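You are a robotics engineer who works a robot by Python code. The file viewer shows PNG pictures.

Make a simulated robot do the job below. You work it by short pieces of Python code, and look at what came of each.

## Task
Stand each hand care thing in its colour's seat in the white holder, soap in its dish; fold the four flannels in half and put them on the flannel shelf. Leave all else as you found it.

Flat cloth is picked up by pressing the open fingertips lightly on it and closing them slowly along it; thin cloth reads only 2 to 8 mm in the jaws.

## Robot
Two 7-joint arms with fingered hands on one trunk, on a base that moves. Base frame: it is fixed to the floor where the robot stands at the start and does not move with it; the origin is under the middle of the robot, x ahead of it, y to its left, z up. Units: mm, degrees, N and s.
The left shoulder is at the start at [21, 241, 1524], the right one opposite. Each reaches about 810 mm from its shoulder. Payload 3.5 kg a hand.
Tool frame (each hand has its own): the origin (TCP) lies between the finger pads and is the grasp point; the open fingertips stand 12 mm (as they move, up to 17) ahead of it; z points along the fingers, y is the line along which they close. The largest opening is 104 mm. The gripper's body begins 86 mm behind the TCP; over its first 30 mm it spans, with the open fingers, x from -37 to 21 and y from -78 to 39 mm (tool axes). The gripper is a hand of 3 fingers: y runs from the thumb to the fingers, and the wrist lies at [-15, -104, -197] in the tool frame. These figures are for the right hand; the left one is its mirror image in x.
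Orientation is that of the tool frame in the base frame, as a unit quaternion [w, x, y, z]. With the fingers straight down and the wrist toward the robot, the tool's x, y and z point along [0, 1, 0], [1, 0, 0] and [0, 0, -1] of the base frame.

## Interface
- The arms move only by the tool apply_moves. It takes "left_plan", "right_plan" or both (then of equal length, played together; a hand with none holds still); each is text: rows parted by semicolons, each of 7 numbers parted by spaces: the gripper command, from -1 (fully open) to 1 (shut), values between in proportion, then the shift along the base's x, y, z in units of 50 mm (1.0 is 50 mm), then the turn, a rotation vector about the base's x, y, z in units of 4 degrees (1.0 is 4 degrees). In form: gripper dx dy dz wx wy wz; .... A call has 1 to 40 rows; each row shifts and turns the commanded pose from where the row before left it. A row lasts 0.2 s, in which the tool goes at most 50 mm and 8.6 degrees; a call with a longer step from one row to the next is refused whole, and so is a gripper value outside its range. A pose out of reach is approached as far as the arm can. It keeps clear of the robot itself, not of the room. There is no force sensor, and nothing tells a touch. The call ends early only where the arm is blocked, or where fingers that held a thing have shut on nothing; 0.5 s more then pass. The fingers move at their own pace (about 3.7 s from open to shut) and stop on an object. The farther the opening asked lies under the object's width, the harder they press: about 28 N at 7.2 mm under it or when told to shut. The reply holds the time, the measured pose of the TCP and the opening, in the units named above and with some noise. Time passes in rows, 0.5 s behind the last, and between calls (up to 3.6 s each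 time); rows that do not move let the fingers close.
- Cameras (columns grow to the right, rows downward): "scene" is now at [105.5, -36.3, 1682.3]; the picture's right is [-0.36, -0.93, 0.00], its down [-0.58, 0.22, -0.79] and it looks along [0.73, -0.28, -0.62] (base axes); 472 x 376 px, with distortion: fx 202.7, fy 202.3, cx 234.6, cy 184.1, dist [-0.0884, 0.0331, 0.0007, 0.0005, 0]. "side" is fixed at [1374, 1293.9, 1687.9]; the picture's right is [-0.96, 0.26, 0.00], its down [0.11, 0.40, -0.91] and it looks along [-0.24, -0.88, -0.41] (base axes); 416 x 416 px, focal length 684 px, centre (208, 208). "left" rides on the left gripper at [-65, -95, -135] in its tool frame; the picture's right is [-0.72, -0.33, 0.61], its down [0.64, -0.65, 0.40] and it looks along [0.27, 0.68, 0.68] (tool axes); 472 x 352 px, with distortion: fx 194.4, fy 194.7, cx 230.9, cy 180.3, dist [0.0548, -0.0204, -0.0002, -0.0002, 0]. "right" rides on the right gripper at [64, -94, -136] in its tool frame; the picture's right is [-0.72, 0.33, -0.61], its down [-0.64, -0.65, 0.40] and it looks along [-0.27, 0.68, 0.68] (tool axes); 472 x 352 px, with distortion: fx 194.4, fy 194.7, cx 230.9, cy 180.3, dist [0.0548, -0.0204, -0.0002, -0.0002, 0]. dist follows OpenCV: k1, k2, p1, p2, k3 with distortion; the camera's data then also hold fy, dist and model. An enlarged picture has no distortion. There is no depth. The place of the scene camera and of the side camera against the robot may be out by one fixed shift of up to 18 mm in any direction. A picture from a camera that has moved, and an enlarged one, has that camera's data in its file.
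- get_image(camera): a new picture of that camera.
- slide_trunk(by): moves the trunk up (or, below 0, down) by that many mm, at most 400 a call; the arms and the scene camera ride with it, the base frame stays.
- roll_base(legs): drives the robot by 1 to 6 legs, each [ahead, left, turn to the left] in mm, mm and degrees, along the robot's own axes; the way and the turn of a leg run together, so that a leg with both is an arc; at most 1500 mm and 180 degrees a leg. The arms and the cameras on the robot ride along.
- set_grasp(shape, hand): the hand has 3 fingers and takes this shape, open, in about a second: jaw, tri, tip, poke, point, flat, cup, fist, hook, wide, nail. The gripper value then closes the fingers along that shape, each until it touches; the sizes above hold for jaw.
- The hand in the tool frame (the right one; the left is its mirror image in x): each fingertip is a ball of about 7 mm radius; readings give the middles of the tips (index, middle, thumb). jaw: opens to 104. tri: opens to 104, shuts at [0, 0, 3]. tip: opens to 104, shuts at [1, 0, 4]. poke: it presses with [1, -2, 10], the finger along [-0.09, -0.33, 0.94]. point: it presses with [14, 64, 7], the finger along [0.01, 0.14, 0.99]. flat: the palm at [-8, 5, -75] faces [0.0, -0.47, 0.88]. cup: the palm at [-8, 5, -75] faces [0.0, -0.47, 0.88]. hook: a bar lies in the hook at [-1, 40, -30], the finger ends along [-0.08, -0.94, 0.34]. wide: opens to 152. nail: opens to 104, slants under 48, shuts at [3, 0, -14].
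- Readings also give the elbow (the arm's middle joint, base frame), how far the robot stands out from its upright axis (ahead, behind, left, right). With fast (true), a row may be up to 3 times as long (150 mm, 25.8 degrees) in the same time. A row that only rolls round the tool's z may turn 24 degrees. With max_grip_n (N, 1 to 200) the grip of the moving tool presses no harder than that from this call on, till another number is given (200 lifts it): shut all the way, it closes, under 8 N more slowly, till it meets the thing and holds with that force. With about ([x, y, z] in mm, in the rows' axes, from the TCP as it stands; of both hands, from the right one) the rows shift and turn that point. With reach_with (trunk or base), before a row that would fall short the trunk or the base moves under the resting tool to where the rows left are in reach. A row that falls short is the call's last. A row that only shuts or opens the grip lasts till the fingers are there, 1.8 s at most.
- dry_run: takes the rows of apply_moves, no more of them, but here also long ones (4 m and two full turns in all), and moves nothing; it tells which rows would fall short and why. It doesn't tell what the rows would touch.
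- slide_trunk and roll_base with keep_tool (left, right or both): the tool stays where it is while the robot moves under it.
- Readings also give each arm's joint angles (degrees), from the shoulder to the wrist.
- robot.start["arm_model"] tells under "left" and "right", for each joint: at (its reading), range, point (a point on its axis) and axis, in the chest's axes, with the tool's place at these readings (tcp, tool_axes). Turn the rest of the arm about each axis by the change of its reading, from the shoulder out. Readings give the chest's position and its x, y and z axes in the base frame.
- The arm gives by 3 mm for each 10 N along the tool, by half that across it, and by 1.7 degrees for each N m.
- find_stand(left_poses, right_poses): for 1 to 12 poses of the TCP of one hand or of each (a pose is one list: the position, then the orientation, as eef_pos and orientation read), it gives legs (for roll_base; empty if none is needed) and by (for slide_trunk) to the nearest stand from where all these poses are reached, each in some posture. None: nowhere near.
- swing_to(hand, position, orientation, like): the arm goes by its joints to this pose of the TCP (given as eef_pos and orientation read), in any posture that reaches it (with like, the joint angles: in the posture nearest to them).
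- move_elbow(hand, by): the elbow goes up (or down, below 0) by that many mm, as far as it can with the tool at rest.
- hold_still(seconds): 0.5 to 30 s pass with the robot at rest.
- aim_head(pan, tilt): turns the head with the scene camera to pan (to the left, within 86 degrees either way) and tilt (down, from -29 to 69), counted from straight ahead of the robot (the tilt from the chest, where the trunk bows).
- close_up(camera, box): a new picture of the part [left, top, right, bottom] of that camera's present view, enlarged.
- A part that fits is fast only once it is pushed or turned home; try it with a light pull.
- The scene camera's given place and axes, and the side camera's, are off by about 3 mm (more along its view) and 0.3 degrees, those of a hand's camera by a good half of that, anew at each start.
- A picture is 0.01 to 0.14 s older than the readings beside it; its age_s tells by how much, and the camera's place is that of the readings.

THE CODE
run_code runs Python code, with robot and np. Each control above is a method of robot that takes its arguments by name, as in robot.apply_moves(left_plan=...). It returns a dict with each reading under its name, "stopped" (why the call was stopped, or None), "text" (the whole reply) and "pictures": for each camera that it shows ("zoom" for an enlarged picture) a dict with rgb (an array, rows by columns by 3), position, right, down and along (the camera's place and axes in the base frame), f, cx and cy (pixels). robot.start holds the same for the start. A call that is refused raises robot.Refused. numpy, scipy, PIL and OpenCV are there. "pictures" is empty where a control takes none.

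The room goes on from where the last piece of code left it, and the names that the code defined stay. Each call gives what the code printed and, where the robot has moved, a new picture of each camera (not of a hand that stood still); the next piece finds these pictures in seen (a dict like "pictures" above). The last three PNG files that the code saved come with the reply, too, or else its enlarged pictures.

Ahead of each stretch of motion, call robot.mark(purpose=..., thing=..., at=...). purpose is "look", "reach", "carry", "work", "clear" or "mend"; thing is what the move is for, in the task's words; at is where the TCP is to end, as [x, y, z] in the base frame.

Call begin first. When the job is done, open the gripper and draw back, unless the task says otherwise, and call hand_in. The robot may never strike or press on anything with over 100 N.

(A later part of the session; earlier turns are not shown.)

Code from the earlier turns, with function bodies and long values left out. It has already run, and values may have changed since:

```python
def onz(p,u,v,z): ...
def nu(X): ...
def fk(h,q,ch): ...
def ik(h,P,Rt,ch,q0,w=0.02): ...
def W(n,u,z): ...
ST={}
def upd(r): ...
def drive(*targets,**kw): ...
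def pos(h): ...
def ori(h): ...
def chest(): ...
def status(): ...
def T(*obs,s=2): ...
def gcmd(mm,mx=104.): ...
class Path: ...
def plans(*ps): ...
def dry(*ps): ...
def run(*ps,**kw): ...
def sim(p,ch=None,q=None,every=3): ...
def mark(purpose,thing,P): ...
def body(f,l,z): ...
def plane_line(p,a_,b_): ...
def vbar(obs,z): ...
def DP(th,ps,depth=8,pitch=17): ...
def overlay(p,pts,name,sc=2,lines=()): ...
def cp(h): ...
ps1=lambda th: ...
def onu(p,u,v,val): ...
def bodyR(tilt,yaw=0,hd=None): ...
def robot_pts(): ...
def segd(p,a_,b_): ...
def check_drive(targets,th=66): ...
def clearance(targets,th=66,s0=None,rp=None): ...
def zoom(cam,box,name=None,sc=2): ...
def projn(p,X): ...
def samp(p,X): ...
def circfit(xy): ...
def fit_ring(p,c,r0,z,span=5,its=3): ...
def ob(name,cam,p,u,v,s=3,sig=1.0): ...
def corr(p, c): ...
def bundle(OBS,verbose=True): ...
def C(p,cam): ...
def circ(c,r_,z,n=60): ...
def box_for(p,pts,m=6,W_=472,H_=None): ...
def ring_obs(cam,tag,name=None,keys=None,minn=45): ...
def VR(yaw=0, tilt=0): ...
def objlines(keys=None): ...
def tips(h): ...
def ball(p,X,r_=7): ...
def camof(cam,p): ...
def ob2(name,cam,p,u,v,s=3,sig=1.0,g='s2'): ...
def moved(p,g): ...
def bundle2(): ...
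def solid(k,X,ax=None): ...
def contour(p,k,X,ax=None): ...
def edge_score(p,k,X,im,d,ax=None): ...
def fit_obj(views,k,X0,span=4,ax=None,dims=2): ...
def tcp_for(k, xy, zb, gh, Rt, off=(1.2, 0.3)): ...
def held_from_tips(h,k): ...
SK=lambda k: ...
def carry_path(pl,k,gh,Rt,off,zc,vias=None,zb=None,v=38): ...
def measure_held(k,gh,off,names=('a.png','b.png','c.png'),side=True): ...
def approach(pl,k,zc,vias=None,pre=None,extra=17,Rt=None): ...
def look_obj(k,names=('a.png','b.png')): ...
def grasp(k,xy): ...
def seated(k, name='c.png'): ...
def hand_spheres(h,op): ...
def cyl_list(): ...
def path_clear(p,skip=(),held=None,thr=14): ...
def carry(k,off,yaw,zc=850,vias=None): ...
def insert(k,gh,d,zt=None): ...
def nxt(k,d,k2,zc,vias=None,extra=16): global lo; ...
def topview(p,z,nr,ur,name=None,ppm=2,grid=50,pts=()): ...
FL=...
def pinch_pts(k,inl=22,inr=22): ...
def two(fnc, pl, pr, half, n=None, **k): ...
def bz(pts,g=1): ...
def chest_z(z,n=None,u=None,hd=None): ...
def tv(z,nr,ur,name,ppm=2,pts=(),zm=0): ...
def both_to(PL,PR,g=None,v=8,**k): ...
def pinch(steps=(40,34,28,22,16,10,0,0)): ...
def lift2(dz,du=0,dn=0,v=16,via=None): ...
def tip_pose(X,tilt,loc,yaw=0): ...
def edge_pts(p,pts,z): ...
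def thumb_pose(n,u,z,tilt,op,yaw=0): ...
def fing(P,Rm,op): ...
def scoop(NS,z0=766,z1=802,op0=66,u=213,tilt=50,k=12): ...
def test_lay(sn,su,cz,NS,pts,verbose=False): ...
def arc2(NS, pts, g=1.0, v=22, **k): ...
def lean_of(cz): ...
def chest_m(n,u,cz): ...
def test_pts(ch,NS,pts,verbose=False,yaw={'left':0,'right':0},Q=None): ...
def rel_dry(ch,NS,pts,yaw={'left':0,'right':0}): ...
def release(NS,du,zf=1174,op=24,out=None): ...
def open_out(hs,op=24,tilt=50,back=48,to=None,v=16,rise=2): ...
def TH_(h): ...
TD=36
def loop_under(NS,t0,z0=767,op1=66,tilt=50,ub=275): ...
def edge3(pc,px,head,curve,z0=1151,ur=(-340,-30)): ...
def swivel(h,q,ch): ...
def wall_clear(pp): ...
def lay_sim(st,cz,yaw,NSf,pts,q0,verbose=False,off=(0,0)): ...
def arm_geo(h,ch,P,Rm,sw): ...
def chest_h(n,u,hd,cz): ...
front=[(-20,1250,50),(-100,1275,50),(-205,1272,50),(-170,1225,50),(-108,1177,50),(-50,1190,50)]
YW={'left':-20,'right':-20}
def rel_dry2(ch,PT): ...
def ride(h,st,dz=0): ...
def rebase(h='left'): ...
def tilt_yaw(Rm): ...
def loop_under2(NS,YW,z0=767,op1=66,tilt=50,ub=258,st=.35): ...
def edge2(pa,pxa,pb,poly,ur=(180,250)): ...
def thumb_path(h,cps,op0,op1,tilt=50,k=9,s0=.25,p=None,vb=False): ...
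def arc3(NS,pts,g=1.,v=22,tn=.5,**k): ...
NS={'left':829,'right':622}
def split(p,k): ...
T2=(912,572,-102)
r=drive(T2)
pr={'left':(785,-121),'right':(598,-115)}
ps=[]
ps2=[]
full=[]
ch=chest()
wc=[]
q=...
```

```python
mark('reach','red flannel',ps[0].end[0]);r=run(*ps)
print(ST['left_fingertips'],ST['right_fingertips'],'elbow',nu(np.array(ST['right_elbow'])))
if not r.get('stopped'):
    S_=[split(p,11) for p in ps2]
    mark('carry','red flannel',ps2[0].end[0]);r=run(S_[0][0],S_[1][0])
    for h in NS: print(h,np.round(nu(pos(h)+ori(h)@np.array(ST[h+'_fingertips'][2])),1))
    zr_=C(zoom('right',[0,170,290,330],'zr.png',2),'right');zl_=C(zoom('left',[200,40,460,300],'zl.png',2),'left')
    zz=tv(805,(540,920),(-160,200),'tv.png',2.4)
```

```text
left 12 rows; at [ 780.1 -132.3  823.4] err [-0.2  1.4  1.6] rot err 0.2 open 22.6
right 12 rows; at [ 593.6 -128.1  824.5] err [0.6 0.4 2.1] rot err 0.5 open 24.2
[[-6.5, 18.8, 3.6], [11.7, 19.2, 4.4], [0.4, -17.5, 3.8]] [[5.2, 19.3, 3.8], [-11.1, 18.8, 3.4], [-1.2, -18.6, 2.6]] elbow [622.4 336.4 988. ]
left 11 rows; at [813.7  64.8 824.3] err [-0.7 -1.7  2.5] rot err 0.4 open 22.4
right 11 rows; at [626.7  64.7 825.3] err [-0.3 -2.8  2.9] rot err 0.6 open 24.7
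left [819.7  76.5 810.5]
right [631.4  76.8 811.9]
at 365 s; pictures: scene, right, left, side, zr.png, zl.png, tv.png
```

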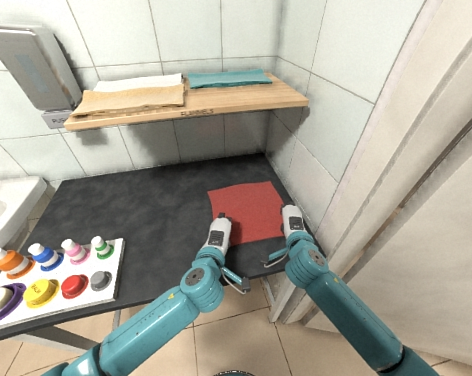

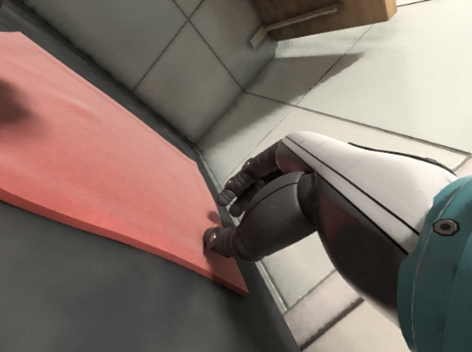

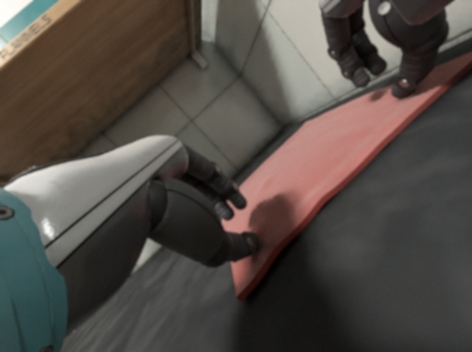

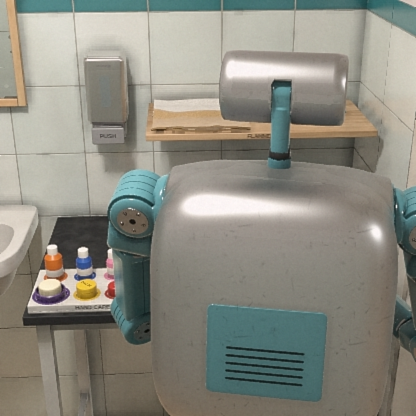

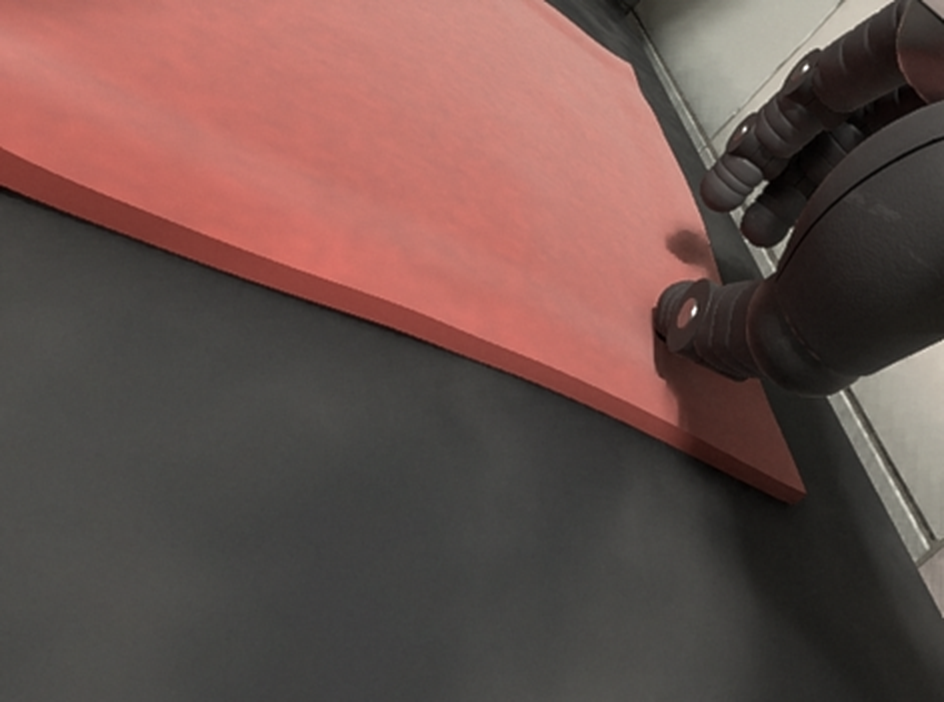

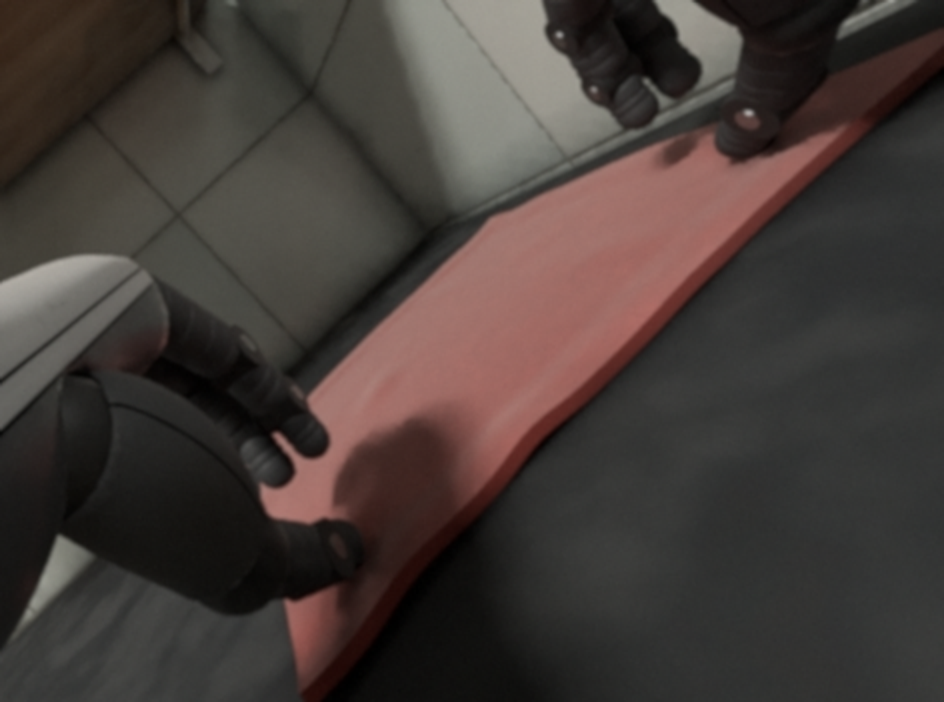

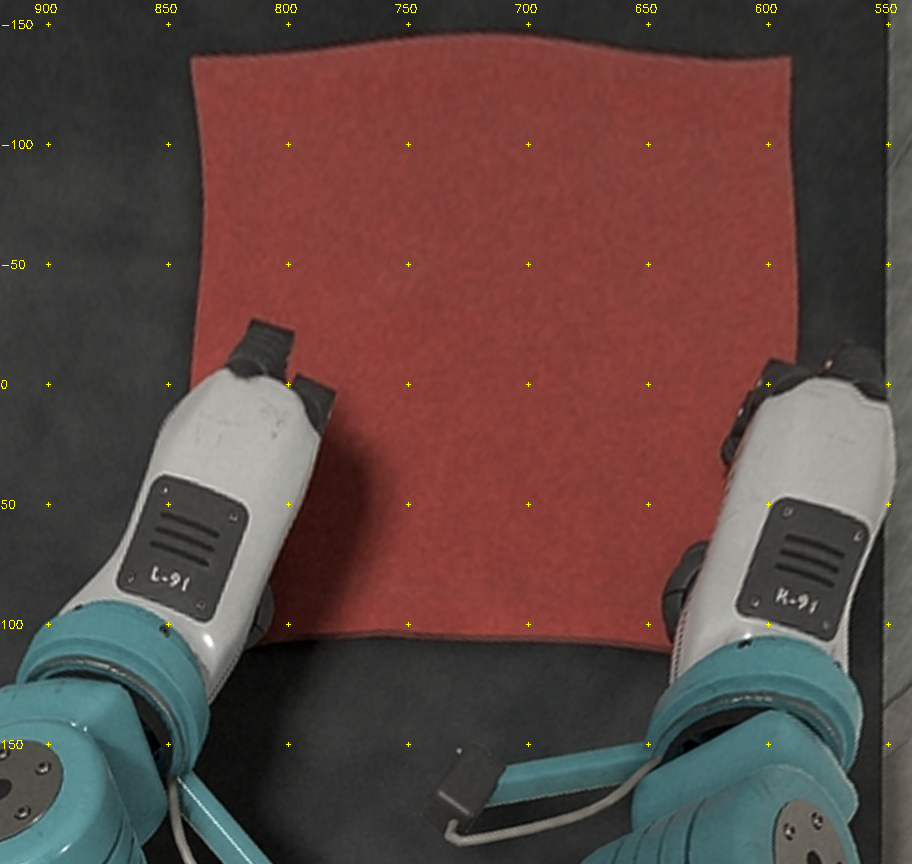

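```python
a_,b_=cp('left'),cp('right')
a_.to(a_.P0+W(5,113,0),v=20,nmin=7);b_.to(b_.P0+W(5,112,0),v=20,nmin=7)
mark('carry','red flannel',a_.end[0]);r=run(a_,b_)
for h in NS: print(h,np.round(nu(pos(h)+ori(h)@np.array(ST[h+'_fingertips'][2])),1))
zr_=C(zoom('right',[0,170,290,330],'zr.png',2),'right');zl_=C(zoom('left',[200,50,472,320],'zl.png',2),'left')
zz=tv(805,(540,920),(-80,280),'tv.png',2.4)
```

```text
left 7 rows; at [819.1 176.8 824.2] err [-0.2 -2.6  2.4] rot err 0.4 open 25.2
right 7 rows; at [631.5 176.6 825.5] err [-0.5 -3.   3.1] rot err 0.7 open 24.2
left [824.1 189.7 810.1]
right [636.2 188.6 812. ]
at 367 s; pictures: scene, right, left, side, zr.png, zl.png, tv.png
```

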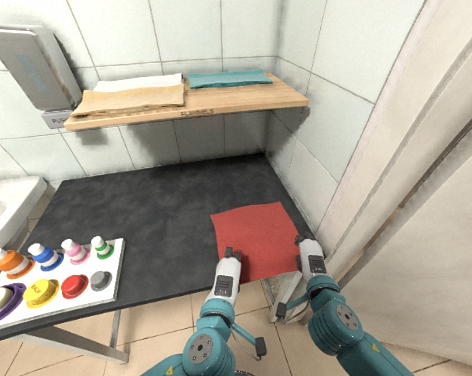

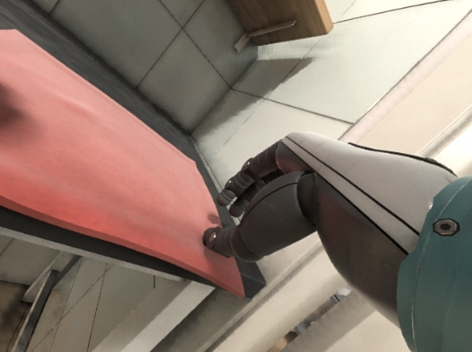

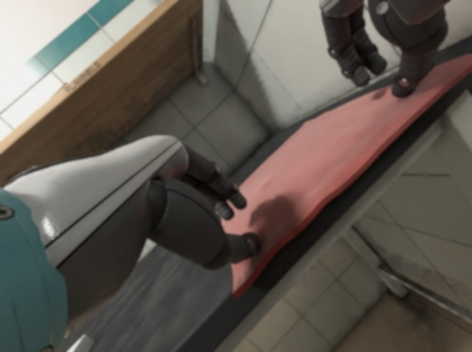

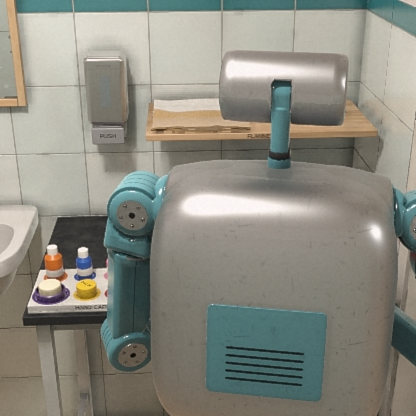

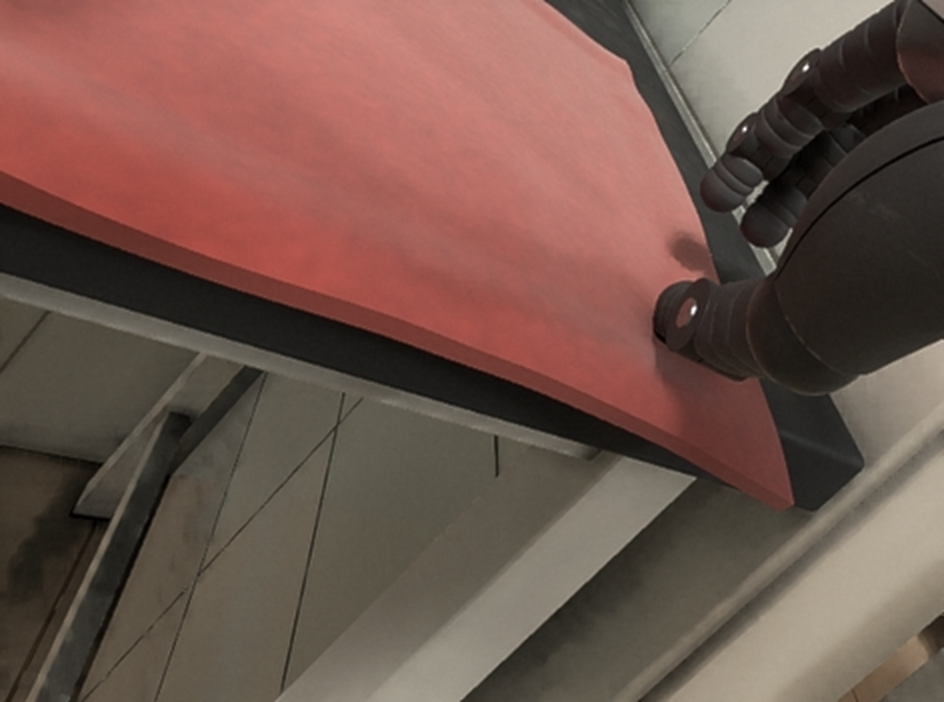

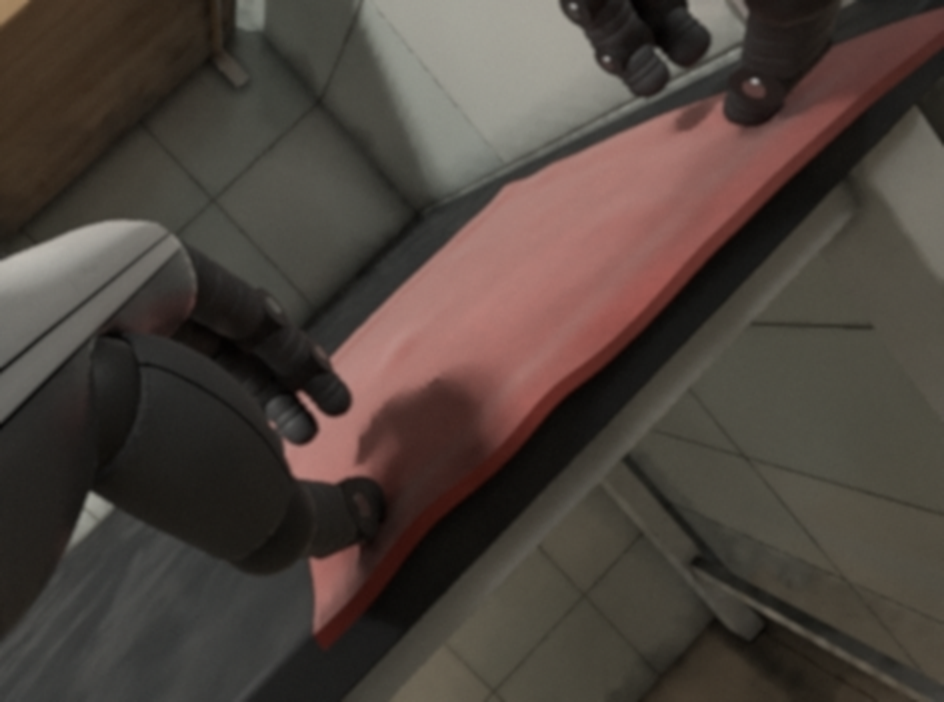

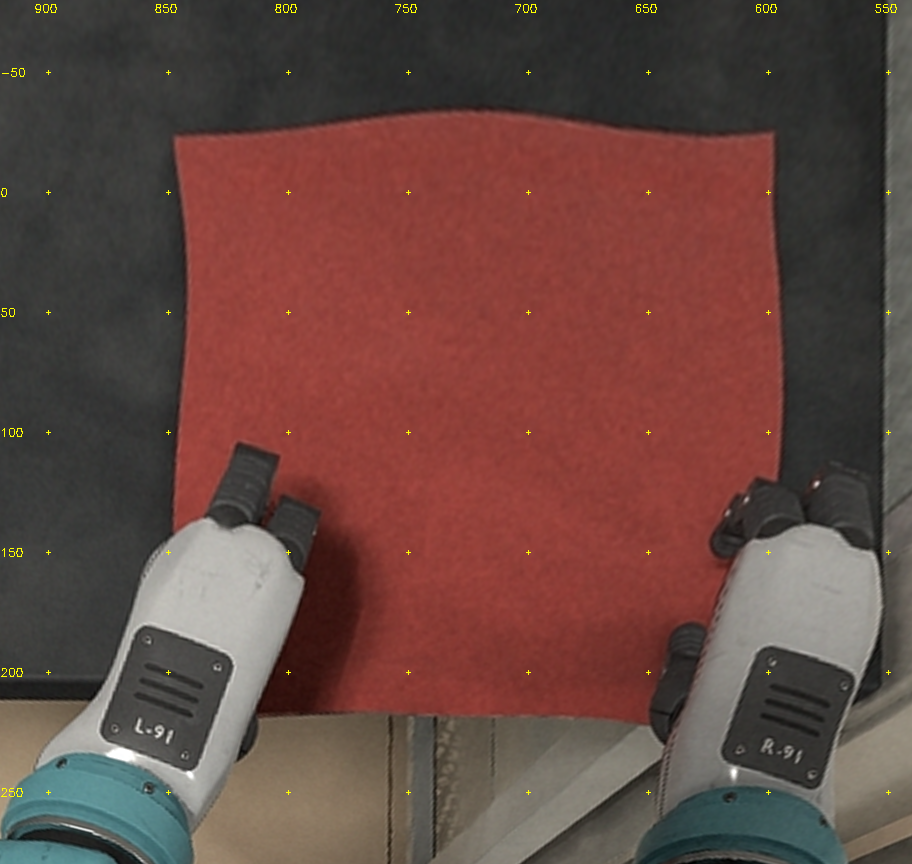

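```python
print('L',[np.round(nu(onz(zl_,x/2,y/2,z))) for x,y,z in[(317,635,803),(317,635,806),(312,570,805)]],'R',[np.round(nu(onz(zr_,x/2,y/2,z))) for x,y,z in[(793,503,798),(793,503,802),(765,390,805)]])
NS={'left':833,'right':630}
ps=loop_under2(NS,YW,z0=763)
print([len(p.L) for p in ps]);dry(*ps)
```

```text
L [array([856., 214., 803.]), array([854., 219., 806.]), array([851., 190., 805.])] R [array([600., 226., 798.]), array([607., 230., 802.]), array([603., 198., 805.])]
[15, 15]
15 rows: left hand would fall short: row 5, 6, 7 (row 5: the arm would meet the robot's body; short by 6.0 mm and 2.0 degrees; another posture of the arm reaches the last pose; with reach_with the robot looks for a place from which the rows are in reach)
left fingertips at the last pose, as now bent (base frame): [[834.0, 9.0, 807.0], [848.0, 0.0, 807.0], [853.0, 27.0, 778.0]]
right fingertips at the last pose, as now bent (base frame): [[645.0, 43.0, 808.0], [630.0, 52.0, 808.0], [653.0, 67.0, 779.0]]
at 367 s; pictures: scene, side
```

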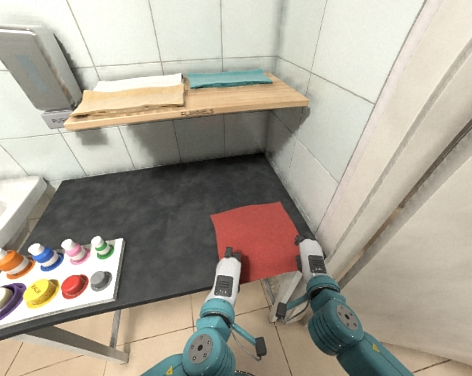

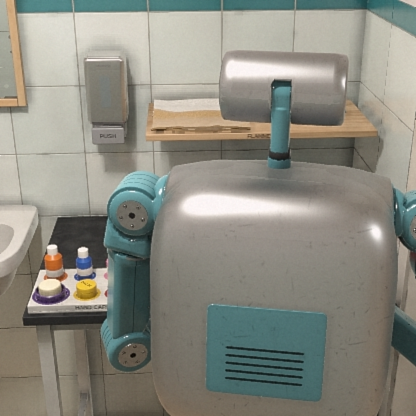

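```python
def dry1(*ps):
    rw,n=plans(*ps);t=robot.dry_run(**{h+'_plan':';'.join(x) for h,x in rw.items()})['text'].split('\n')[0];print(n,t[:150]);return 'every row' in t
for st_,ub_,yl,tl in((.2,254,-20,50),(.2,254,-20,54),(.3,254,-14,50),(.3,254,-26,52)):
    print(st_,ub_,yl,tl,end=' ');dry1(*loop_under2(NS,{'left':yl,'right':-20},z0=763,st=st_,ub=ub_,tilt=tl))
```

```text
0.2 254 -20 50 16 every row is in reach
0.2 254 -20 54 17 every row is in reach
0.3 254 -14 50 15 left hand would fall short: row 5, 6, 7 (row 5: the arm would meet the robot's body; short by 8.0 mm and 3.0 degrees; another posture of the arm reach
0.3 254 -26 52 15 every row is in reach
at 367 s; pictures: scene, side
```

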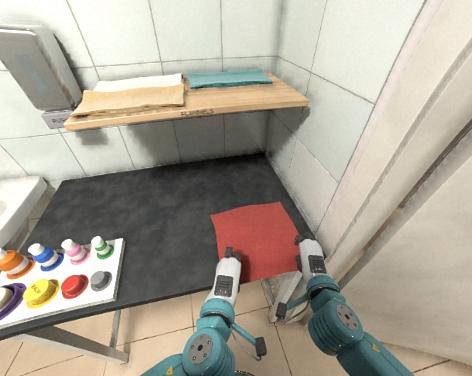

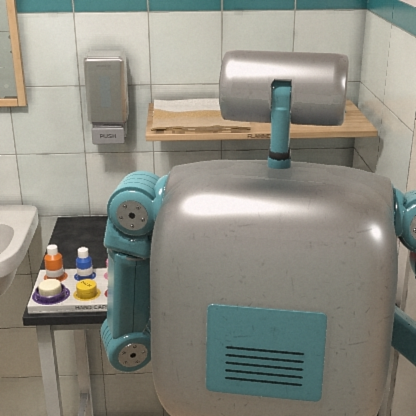

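```python
ps=loop_under2(NS,YW,z0=763,st=.2,ub=254)
mark('reach','red flannel',ps[0].end[0]);r=run(*ps,max_grip_n=15)
zl_=zoom('left',[170,130,330,290],'zl.png',1);zr_=zoom('right',[142,130,302,290],'zr.png',1)
zz=tv(805,(540,920),(-80,280),'tv.png',2.4)
```

```text
left 16 rows; at [825.3 191.1 794.8] err [ 0.3  0.2 -1.3] rot err 0.1 open 68.6
right 16 rows; at [621.3 190.8 795.4] err [-0.6 -0.1 -0.7] rot err 0.2 open 65.0
at 371 s; pictures: scene, right, left, side, zl.png, zr.png, tv.png
```

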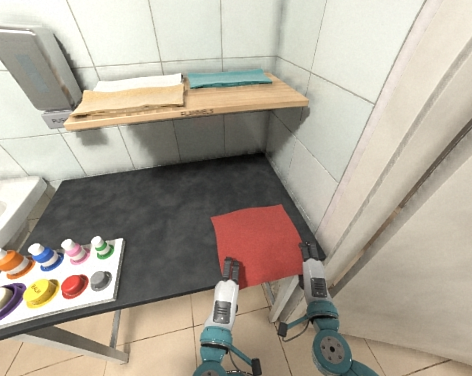

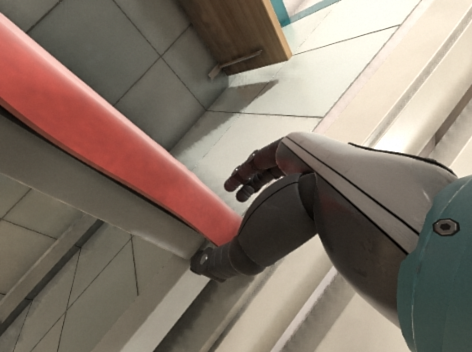

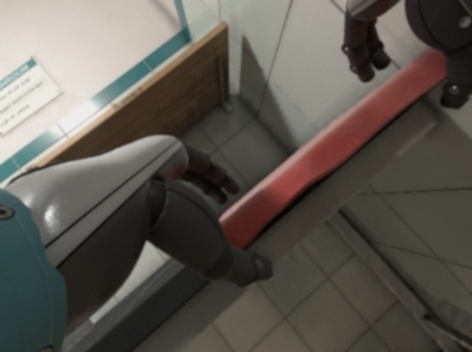

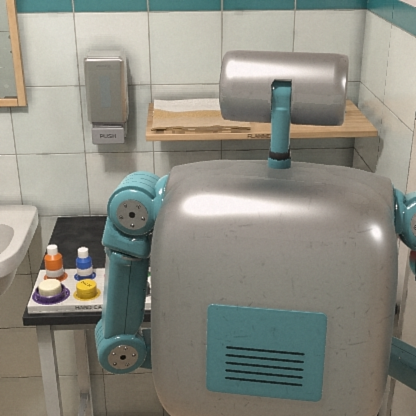

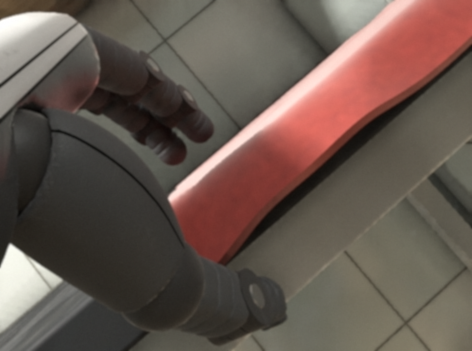

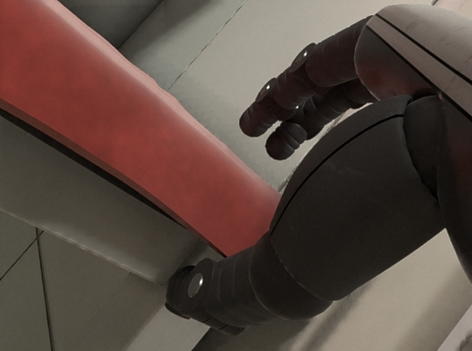

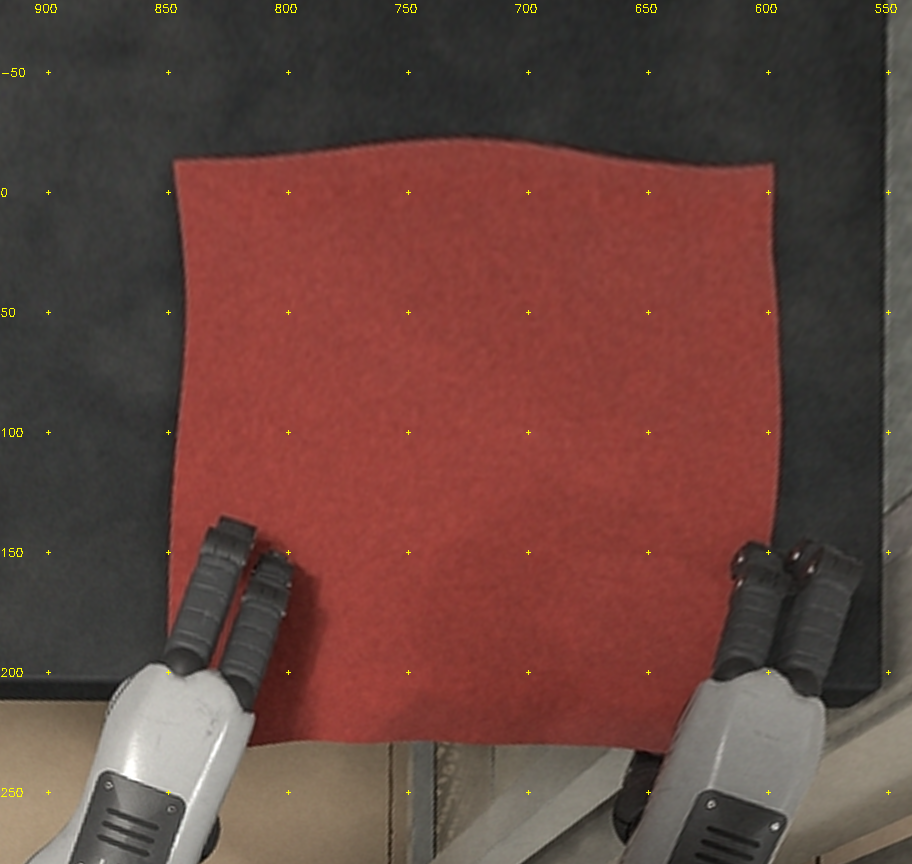

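```python
a_=thumb_path('left',[(212,778),(215,797),(213,803)],66,4,k=13,s0=.08).wait(2,g=1.)
b_=thumb_path('right',[(213,778),(217,797),(215,803)],66,4,k=13,s0=.08,vb=True).wait(2,g=1.)
if dry1(a_,b_):
    mark('reach','red flannel',a_.end[0]);r=run(a_,b_,max_grip_n=15)
print(ST['left_fingertips'],ST['right_fingertips'])
zl_=zoom('left',[170,130,330,290],'zl.png',1);zr_=zoom('right',[142,130,302,290],'zr.png',1)
for st in((940,490,-102),(960,480,-102),(950,470,-102),(930,500,-102),(912,520,-102)):
    ch=chest_h(*st,1480);wc=1e9;dd={}
    for h in NS:
        dd[h]=0
        for (u_,z_,tl) in front:
            g_,d=arm_geo(h,ch,W(829 if h=='left' else 622,u_,z_),VR(YW[h],tl),36);wc=min(wc,wall_clear(g_));dd[h]=max(dd[h],round(d))
    print(st,round(wc),dd,np.round(nu(ride('left',st,286))))
```

```text
right [213. 767.] 66 fing [164. 827.]
right [213. 770.] 61 fing [167. 827.]
right [214. 774.] 56 fing [170. 827.]
right [214. 777.] 51 fing [174. 827.]
right [214. 781.] 45 fing [177. 826.]
right [215. 785.] 40 fing [181. 826.]
right [215. 788.] 35 fing [184. 825.]
right [215. 791.] 30 fing [188. 825.]
right [215. 794.] 25 fing [191. 824.]
right [216. 797.] 20 fing [194. 822.]
right [216. 799.] 14 fing [197. 821.]
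right [215. 801.] 9 fing [200. 819.]
right [215. 803.] 4 fing [203. 816.]
15 every row is in reach
left 15 rows; at [831.7 210.1 811.7] err [-0.1  0.5 -0.7] rot err 0.3 open 0.0
right 15 rows; at [627.8 211.1 812.3] err [-1.  -0.5 -0.1] rot err 0.3 open 0.0
[[-6.0, 4.7, 5.4], [11.2, 4.5, 4.8], [0.1, -10.5, 4.3]] [[6.6, 4.7, 4.6], [-11.6, 3.7, 5.2], [-0.5, -12.6, 5.3]]
(940, 490, -102) 34 {'left': 515, 'right': 534} [ 862.  127. 1098.]
(960, 480, -102) 39 {'left': 517, 'right': 525} [ 882.  117. 1098.]
(950, 470, -102) 28 {'left': 504, 'right': 515} [ 872.  107. 1098.]
(930, 500, -102) 35 {'left': 518, 'right': 543} [ 852.  137. 1098.]
(912, 520, -102) 34 {'left': 527, 'right': 562} [ 834.  157. 1098.]
at 374 s; pictures: scene, right, left, side, zl.png, zr.png
```

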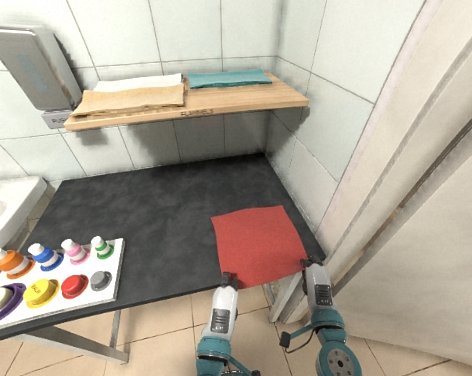

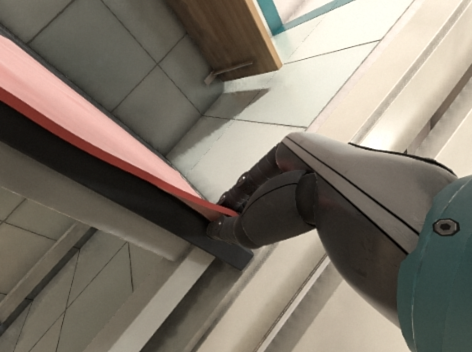

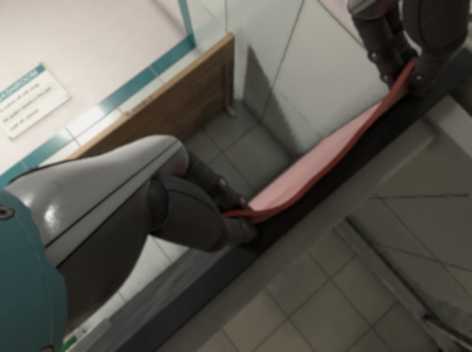

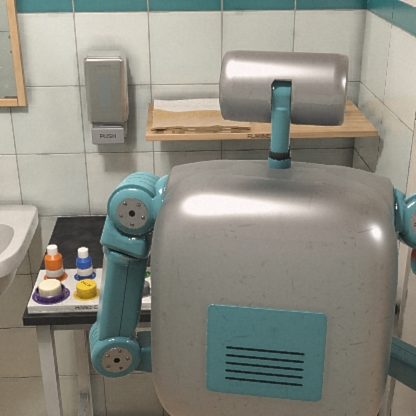

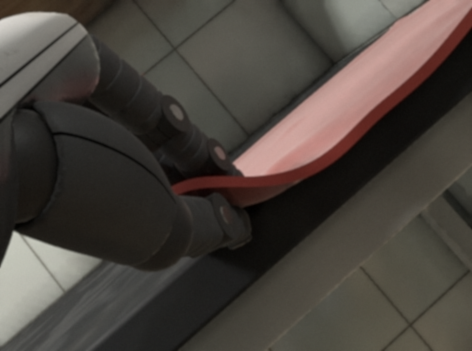

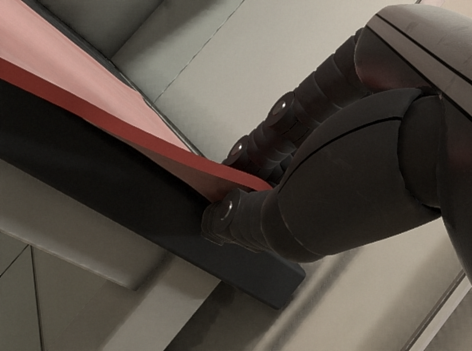

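```python
L2_=(955,492,-102.3)
mark('carry','red flannel',ride('left',L2_,286))
r=upd(robot.slide_trunk(by=286))
ok=not r.get('stopped') and all(ST[h+'_fingertips'][2][1]<-9.3 for h in NS)
print(ST['left_fingertips'],ST['right_fingertips'],ok)
if ok:
    drive(L2_);status();rebase('left');rebase('right')
    NS={'left':829,'right':622}
    ps=arc3(NS,[(70,1170,50),(30,1280,50),(-70,1272,50),(-198,1272,50)],v=26,tn=.5)
    for a1,b1 in zip(ps[0].L,ps[1].L): print(np.round(nu(a1[0])),end=' ')
    dry1(*ps);[path_clear(p) for p in ps]
    q=ST['right_joint angles'];ch=chest();wc=[]
    for P,Rm,g in ps[1].L:
        q,e,er=ik('right',P,Rm,ch,q);g_,d=arm_geo('right',ch,P,Rm,36);wc.append((round(wall_clear(fk('right',q,ch)[2])),round(wall_clear(g_)),round(d)))
    print(wc)
```

```text
[[-7.6, 4.2, 5.3], [10.8, 4.1, 3.0], [0.1, -10.5, 4.3]] [[4.8, 4.0, 4.3], [-11.6, 3.0, 5.0], [-0.1, -11.1, 3.7]] True
legs [[69.7, 59.0, 0.0]]
stand [ 954.   489.3 -102.5]
t 380.1 stand [ 954.   489.3 -102.5] chest [ 954.9  488.1 1480.8] lean 0.4 out [430.0, 240.0, 330.0, 380.0] trunk [-575.0, 179.0]
left [ 873.4  129.  1097.2] z [-27. -72. -64.] y [-22. -60.  76.] open 0.0 q [-8.0, 9.7, -53.7, 101.3, -88.2, -46.5, 89.1] elbow [1219.5  436.6 1180. ]
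right [ 669.5  130.8 1097.6] z [-26. -72. -64.] y [-22. -60.  77.] open 0.0 q [-19.3, 15.4, -23.5, 109.5, -86.6, -34.5, 94.5] elbow [ 664.8  607.8 1195. ]
[ 873.  120. 1108.] [ 868.  106. 1129.] [ 862.   91. 1149.] [ 854.   77. 1169.] [ 845.   62. 1188.] [ 838.   46. 1207.] [ 831.   28. 1224.] [ 829.    7. 1239.] [ 829.  -16. 1251.] [ 829.  -40. 1259.] [ 829.  -65. 1265.] [ 829.  -90. 1269.] [ 829. -116. 1271.] [ 829. -141. 1272.] [ 829. -167. 1272.] [ 829. -188. 1272.] [ 829. -198. 1272.] 17 every row is in reach
clearance {}
clearance {}
[(178, 178, 377), (166, 166, 367), (153, 153, 359), (139, 139, 353), (125, 124, 349), (112, 109, 349), (99, 95, 354), (89, 84, 362), (80, 74, 375), (73, 63, 392), (66, 56, 412), (61, 47, 434), (59, 42, 457), (57, 39, 481), (59, 39, 506), (62, 41, 525), (65, 45, 535)]
at 380 s; pictures: scene, right, left, side
```

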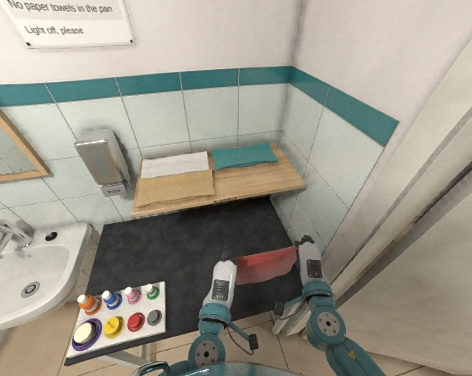

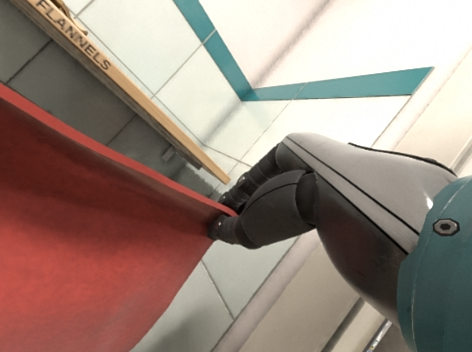

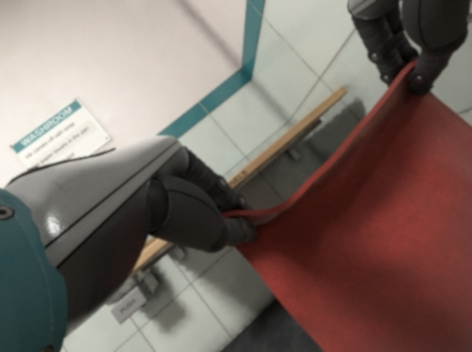

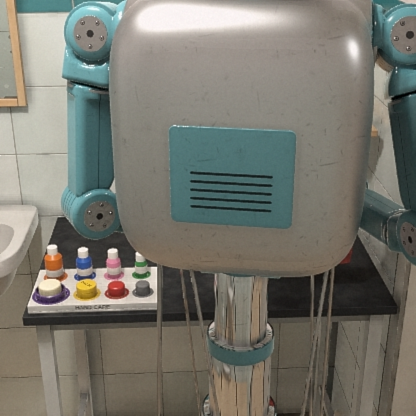

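```python
mark('carry','red flannel',ps[0].end[0]);r=run(*ps)
print('elbow',nu(np.array(ST['right_elbow'])))
zz=tv(1151,(540,920),(-380,-20),'tv.png',2.4)
```

```text
left 17 rows; at [ 828.8 -198.7 1271.4] err [-0.2 -0.7 -0.6] rot err 0.2 open 0.0
right 17 rows; at [ 622.6 -199.2 1271.4] err [ 0.6 -1.2 -0.6] rot err 0.2 open 0.0
elbow [ 651.8  288.4 1296. ]
at 385 s; pictures: scene, right, left, side, tv.png
```

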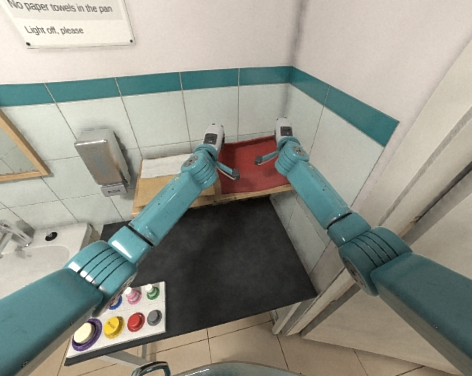

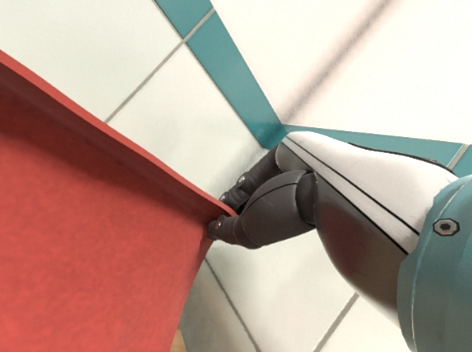

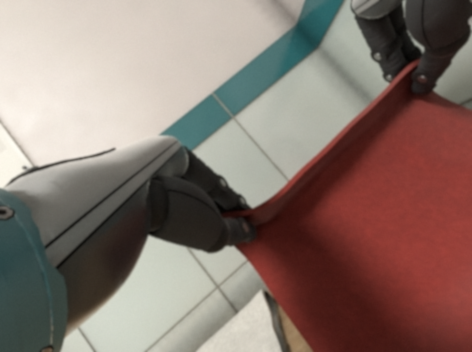

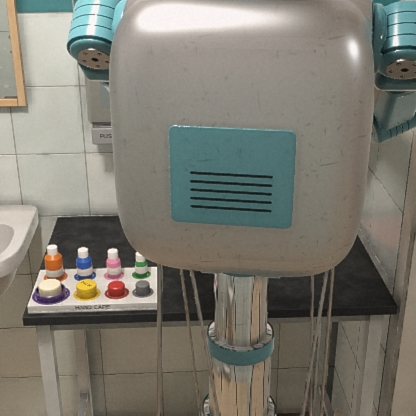

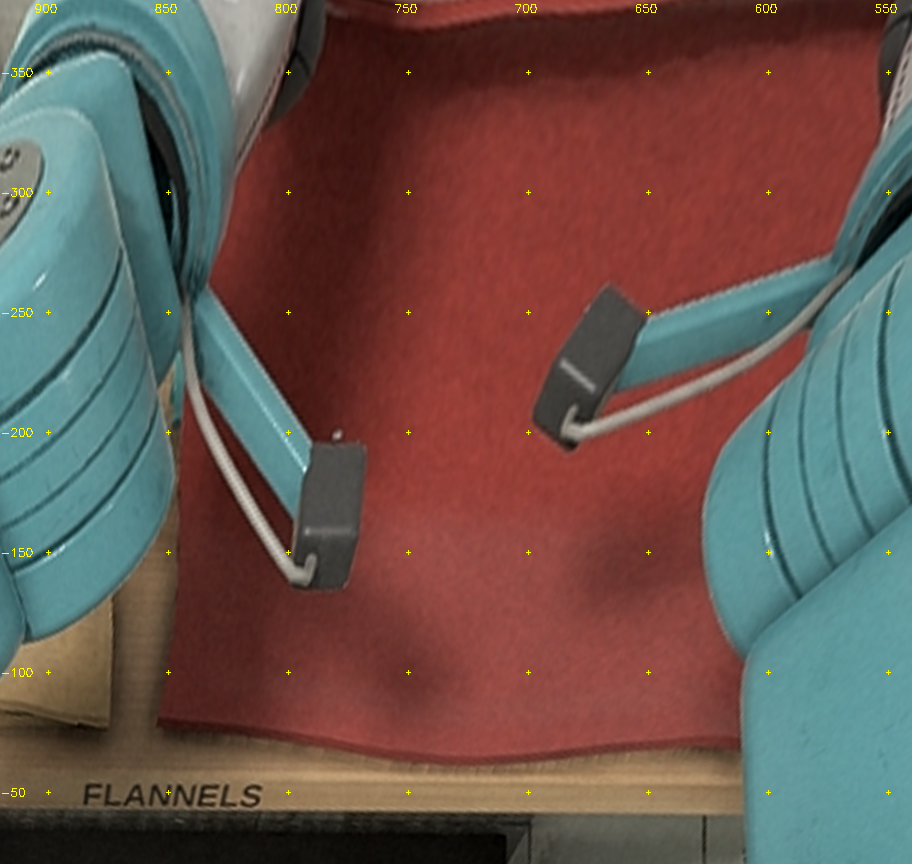

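```python
ps=arc3(NS,[(-175,1240,50),(-142,1200,50),{'left':(-92,1177,50),'right':(-86,1177,50)}],v=14)
ok=dry1(*ps);[path_clear(p) for p in ps];print([len(p.L) for p in ps])
if ok:
    mark('work','red flannel',ps[0].end[0]);r=run(*ps)
zz=tv(1151,(540,920),(-380,-20),'tv.png',2.4)
zr_=C(zoom('right',[0,20,260,290],'zr.png',2),'right');zl_=C(zoom('left',[212,20,472,290],'zl.png',2),'left')
```

```text
12 every row is in reach
clearance {'shelf': 11}
clearance {'shelf': 11}
[12, 12]
left 12 rows; at [ 829.2  -93.  1176.8] err [ 0.2 -1.  -0.2] rot err 0.2 open 0.0
right 12 rows; at [ 622.4  -87.1 1177. ] err [ 0.4 -1.1  0. ] rot err 0.2 open 0.0
at 388 s; pictures: scene, right, left, side, tv.png, zr.png, zl.png
```

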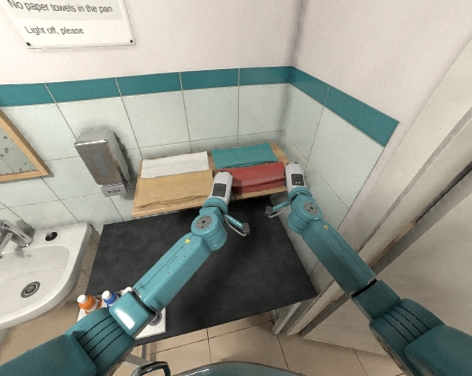

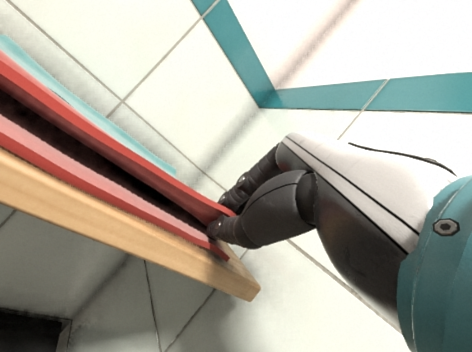

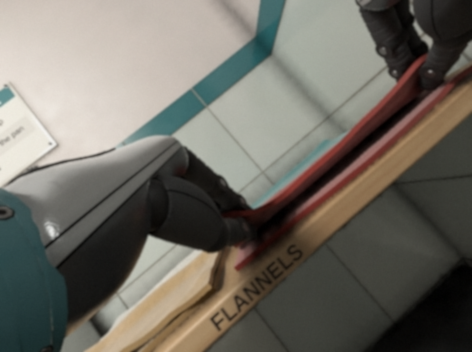

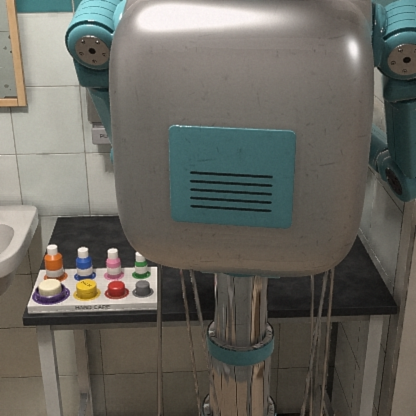

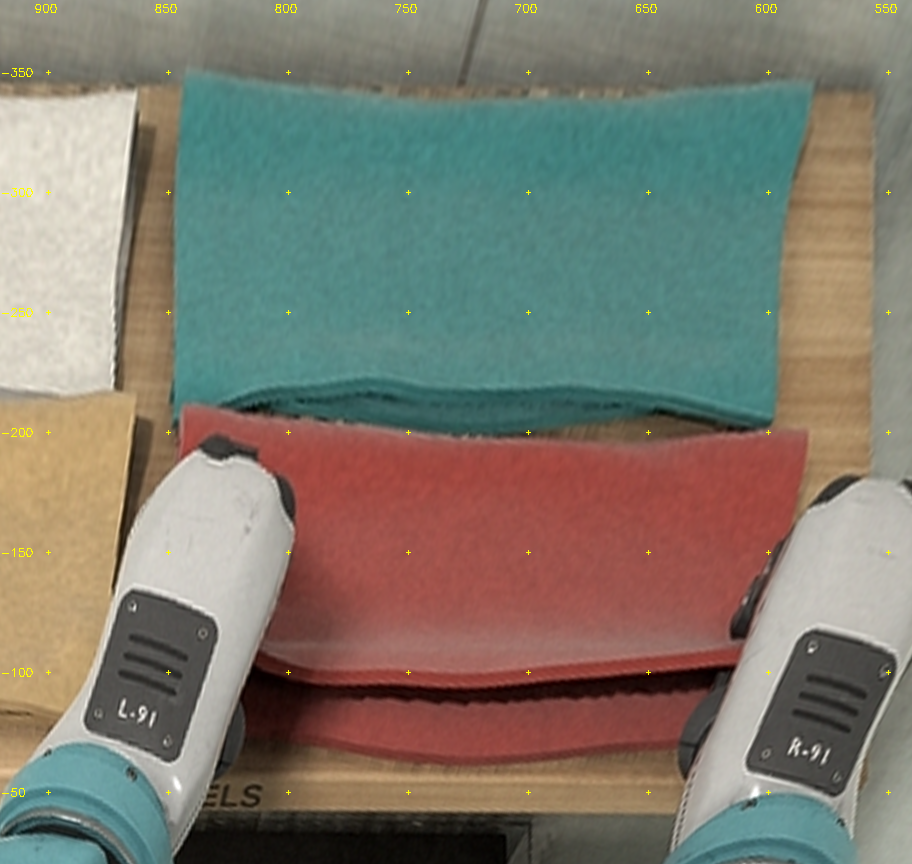

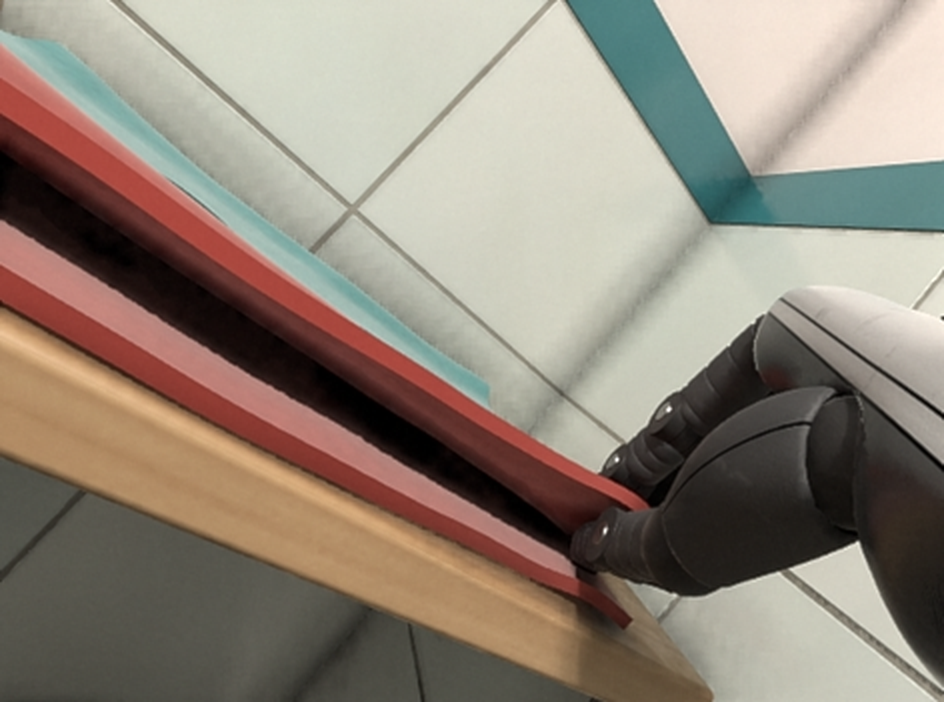

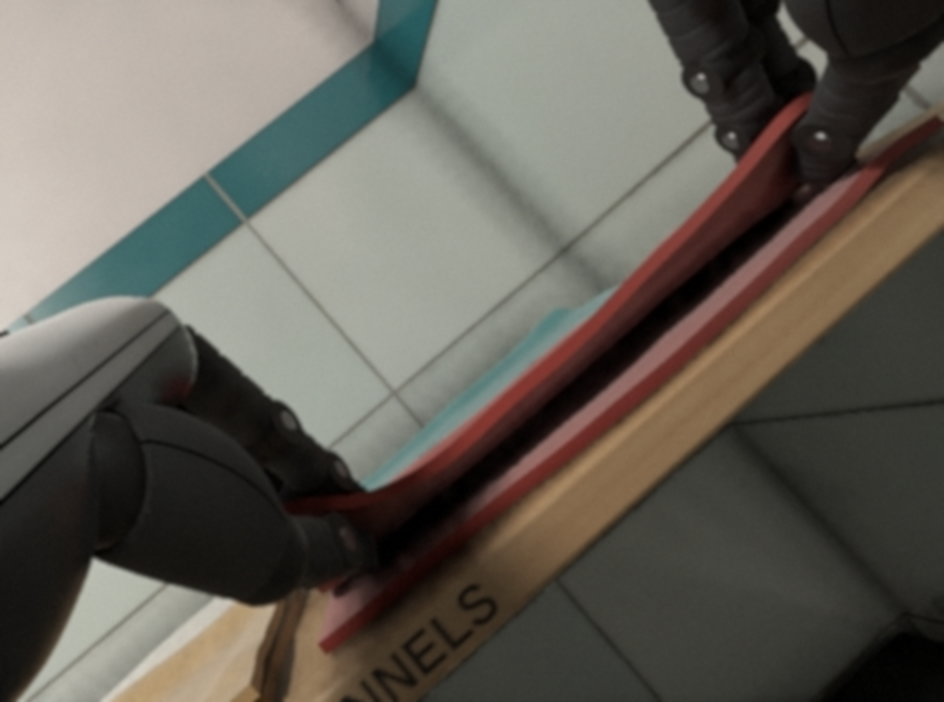

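```python
ps=open_out(NS,to={'left':(body(310,190,1107),bodyR(25)),'right':(body(310,-190,1107),bodyR(25))},v=30,rise=3,back=50)
# keep the first stretch slow and straight: rebuild with an explicit curve
ps=[]
for h,sg in(('left',1),('right',-1)):
    p=cp(h);Rm=p.R0;th=p.P0+Rm@np.array([0,-10.5,4.5])
    for o in np.linspace(0,24,5)[1:]: p.L.append((th-Rm@np.array([0,-(o/2+9),4]),Rm,gcmd(o)))
    p.wait(1);E=p.end[0]
    p.to(E+W(0,48,2),v=16,eout=False)
    E=p.end[0];G=body(315,190*sg,1107)
    p.to(G,bodyR(25),via=[E+W(0,70,5),G+W(-20*(sg>0),-40,50)],v=32,ein=False,rt=(.1,1));ps.append(p)
for p in ps:
    for P,Rm,g in p.L: print(np.round(nu(P)),end=' ')
    print()
ok=dry1(*ps);[path_clear(p) for p in ps]
q=ST['right_joint angles'];ch=chest();wc=[]
for P,Rm,g in ps[1].L:
    q,e,er=ik('right',P,Rm,ch,q);wc.append(round(wall_clear(fk('right',q,ch)[2])))
print(wc)
```

```text
[ 829.  -93. 1178.] [ 828.  -95. 1180.] [ 827.  -97. 1182.] [ 827.  -99. 1185.] [ 827.  -99. 1185.] [ 827.  -91. 1185.] [ 827.  -78. 1186.] [ 827.  -64. 1186.] [ 827.  -51. 1187.] [ 837.  -23. 1187.] [ 857.   -2. 1184.] [ 880.   17. 1180.] [ 904.   33. 1176.] [ 929.   49. 1170.] [ 954.   63. 1164.] [ 979.   77. 1157.] [1004.   92. 1149.] [1028.  106. 1140.] [1051.  121. 1128.] [1066.  134. 1115.] [1071.  140. 1107.] 
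[ 622.  -87. 1178.] [ 621.  -89. 1180.] [ 620.  -91. 1182.] [ 620.  -93. 1185.] [ 620.  -93. 1185.] [ 620.  -85. 1185.] [ 620.  -72. 1186.] [ 620.  -58. 1186.] [ 620.  -45. 1187.] [ 623.  -16. 1187.] [ 630.   12. 1184.] [ 638.   40. 1181.] [ 648.   67. 1175.] [ 658.   94. 1169.] [ 668.  120. 1162.] [ 678.  146. 1153.] [ 687.  172. 1142.] [ 695.  196. 1129.] [ 700.  215. 1115.] [ 700.  223. 1107.] 
21 every row is in reach
clearance {'shelf': 9}
clearance {'shelf': 9}
[71, 70, 69, 67, 67, 68, 69, 71, 75, 82, 92, 104, 120, 137, 154, 172, 190, 206, 215, 217, 217]
at 388 s; pictures: scene, side
```

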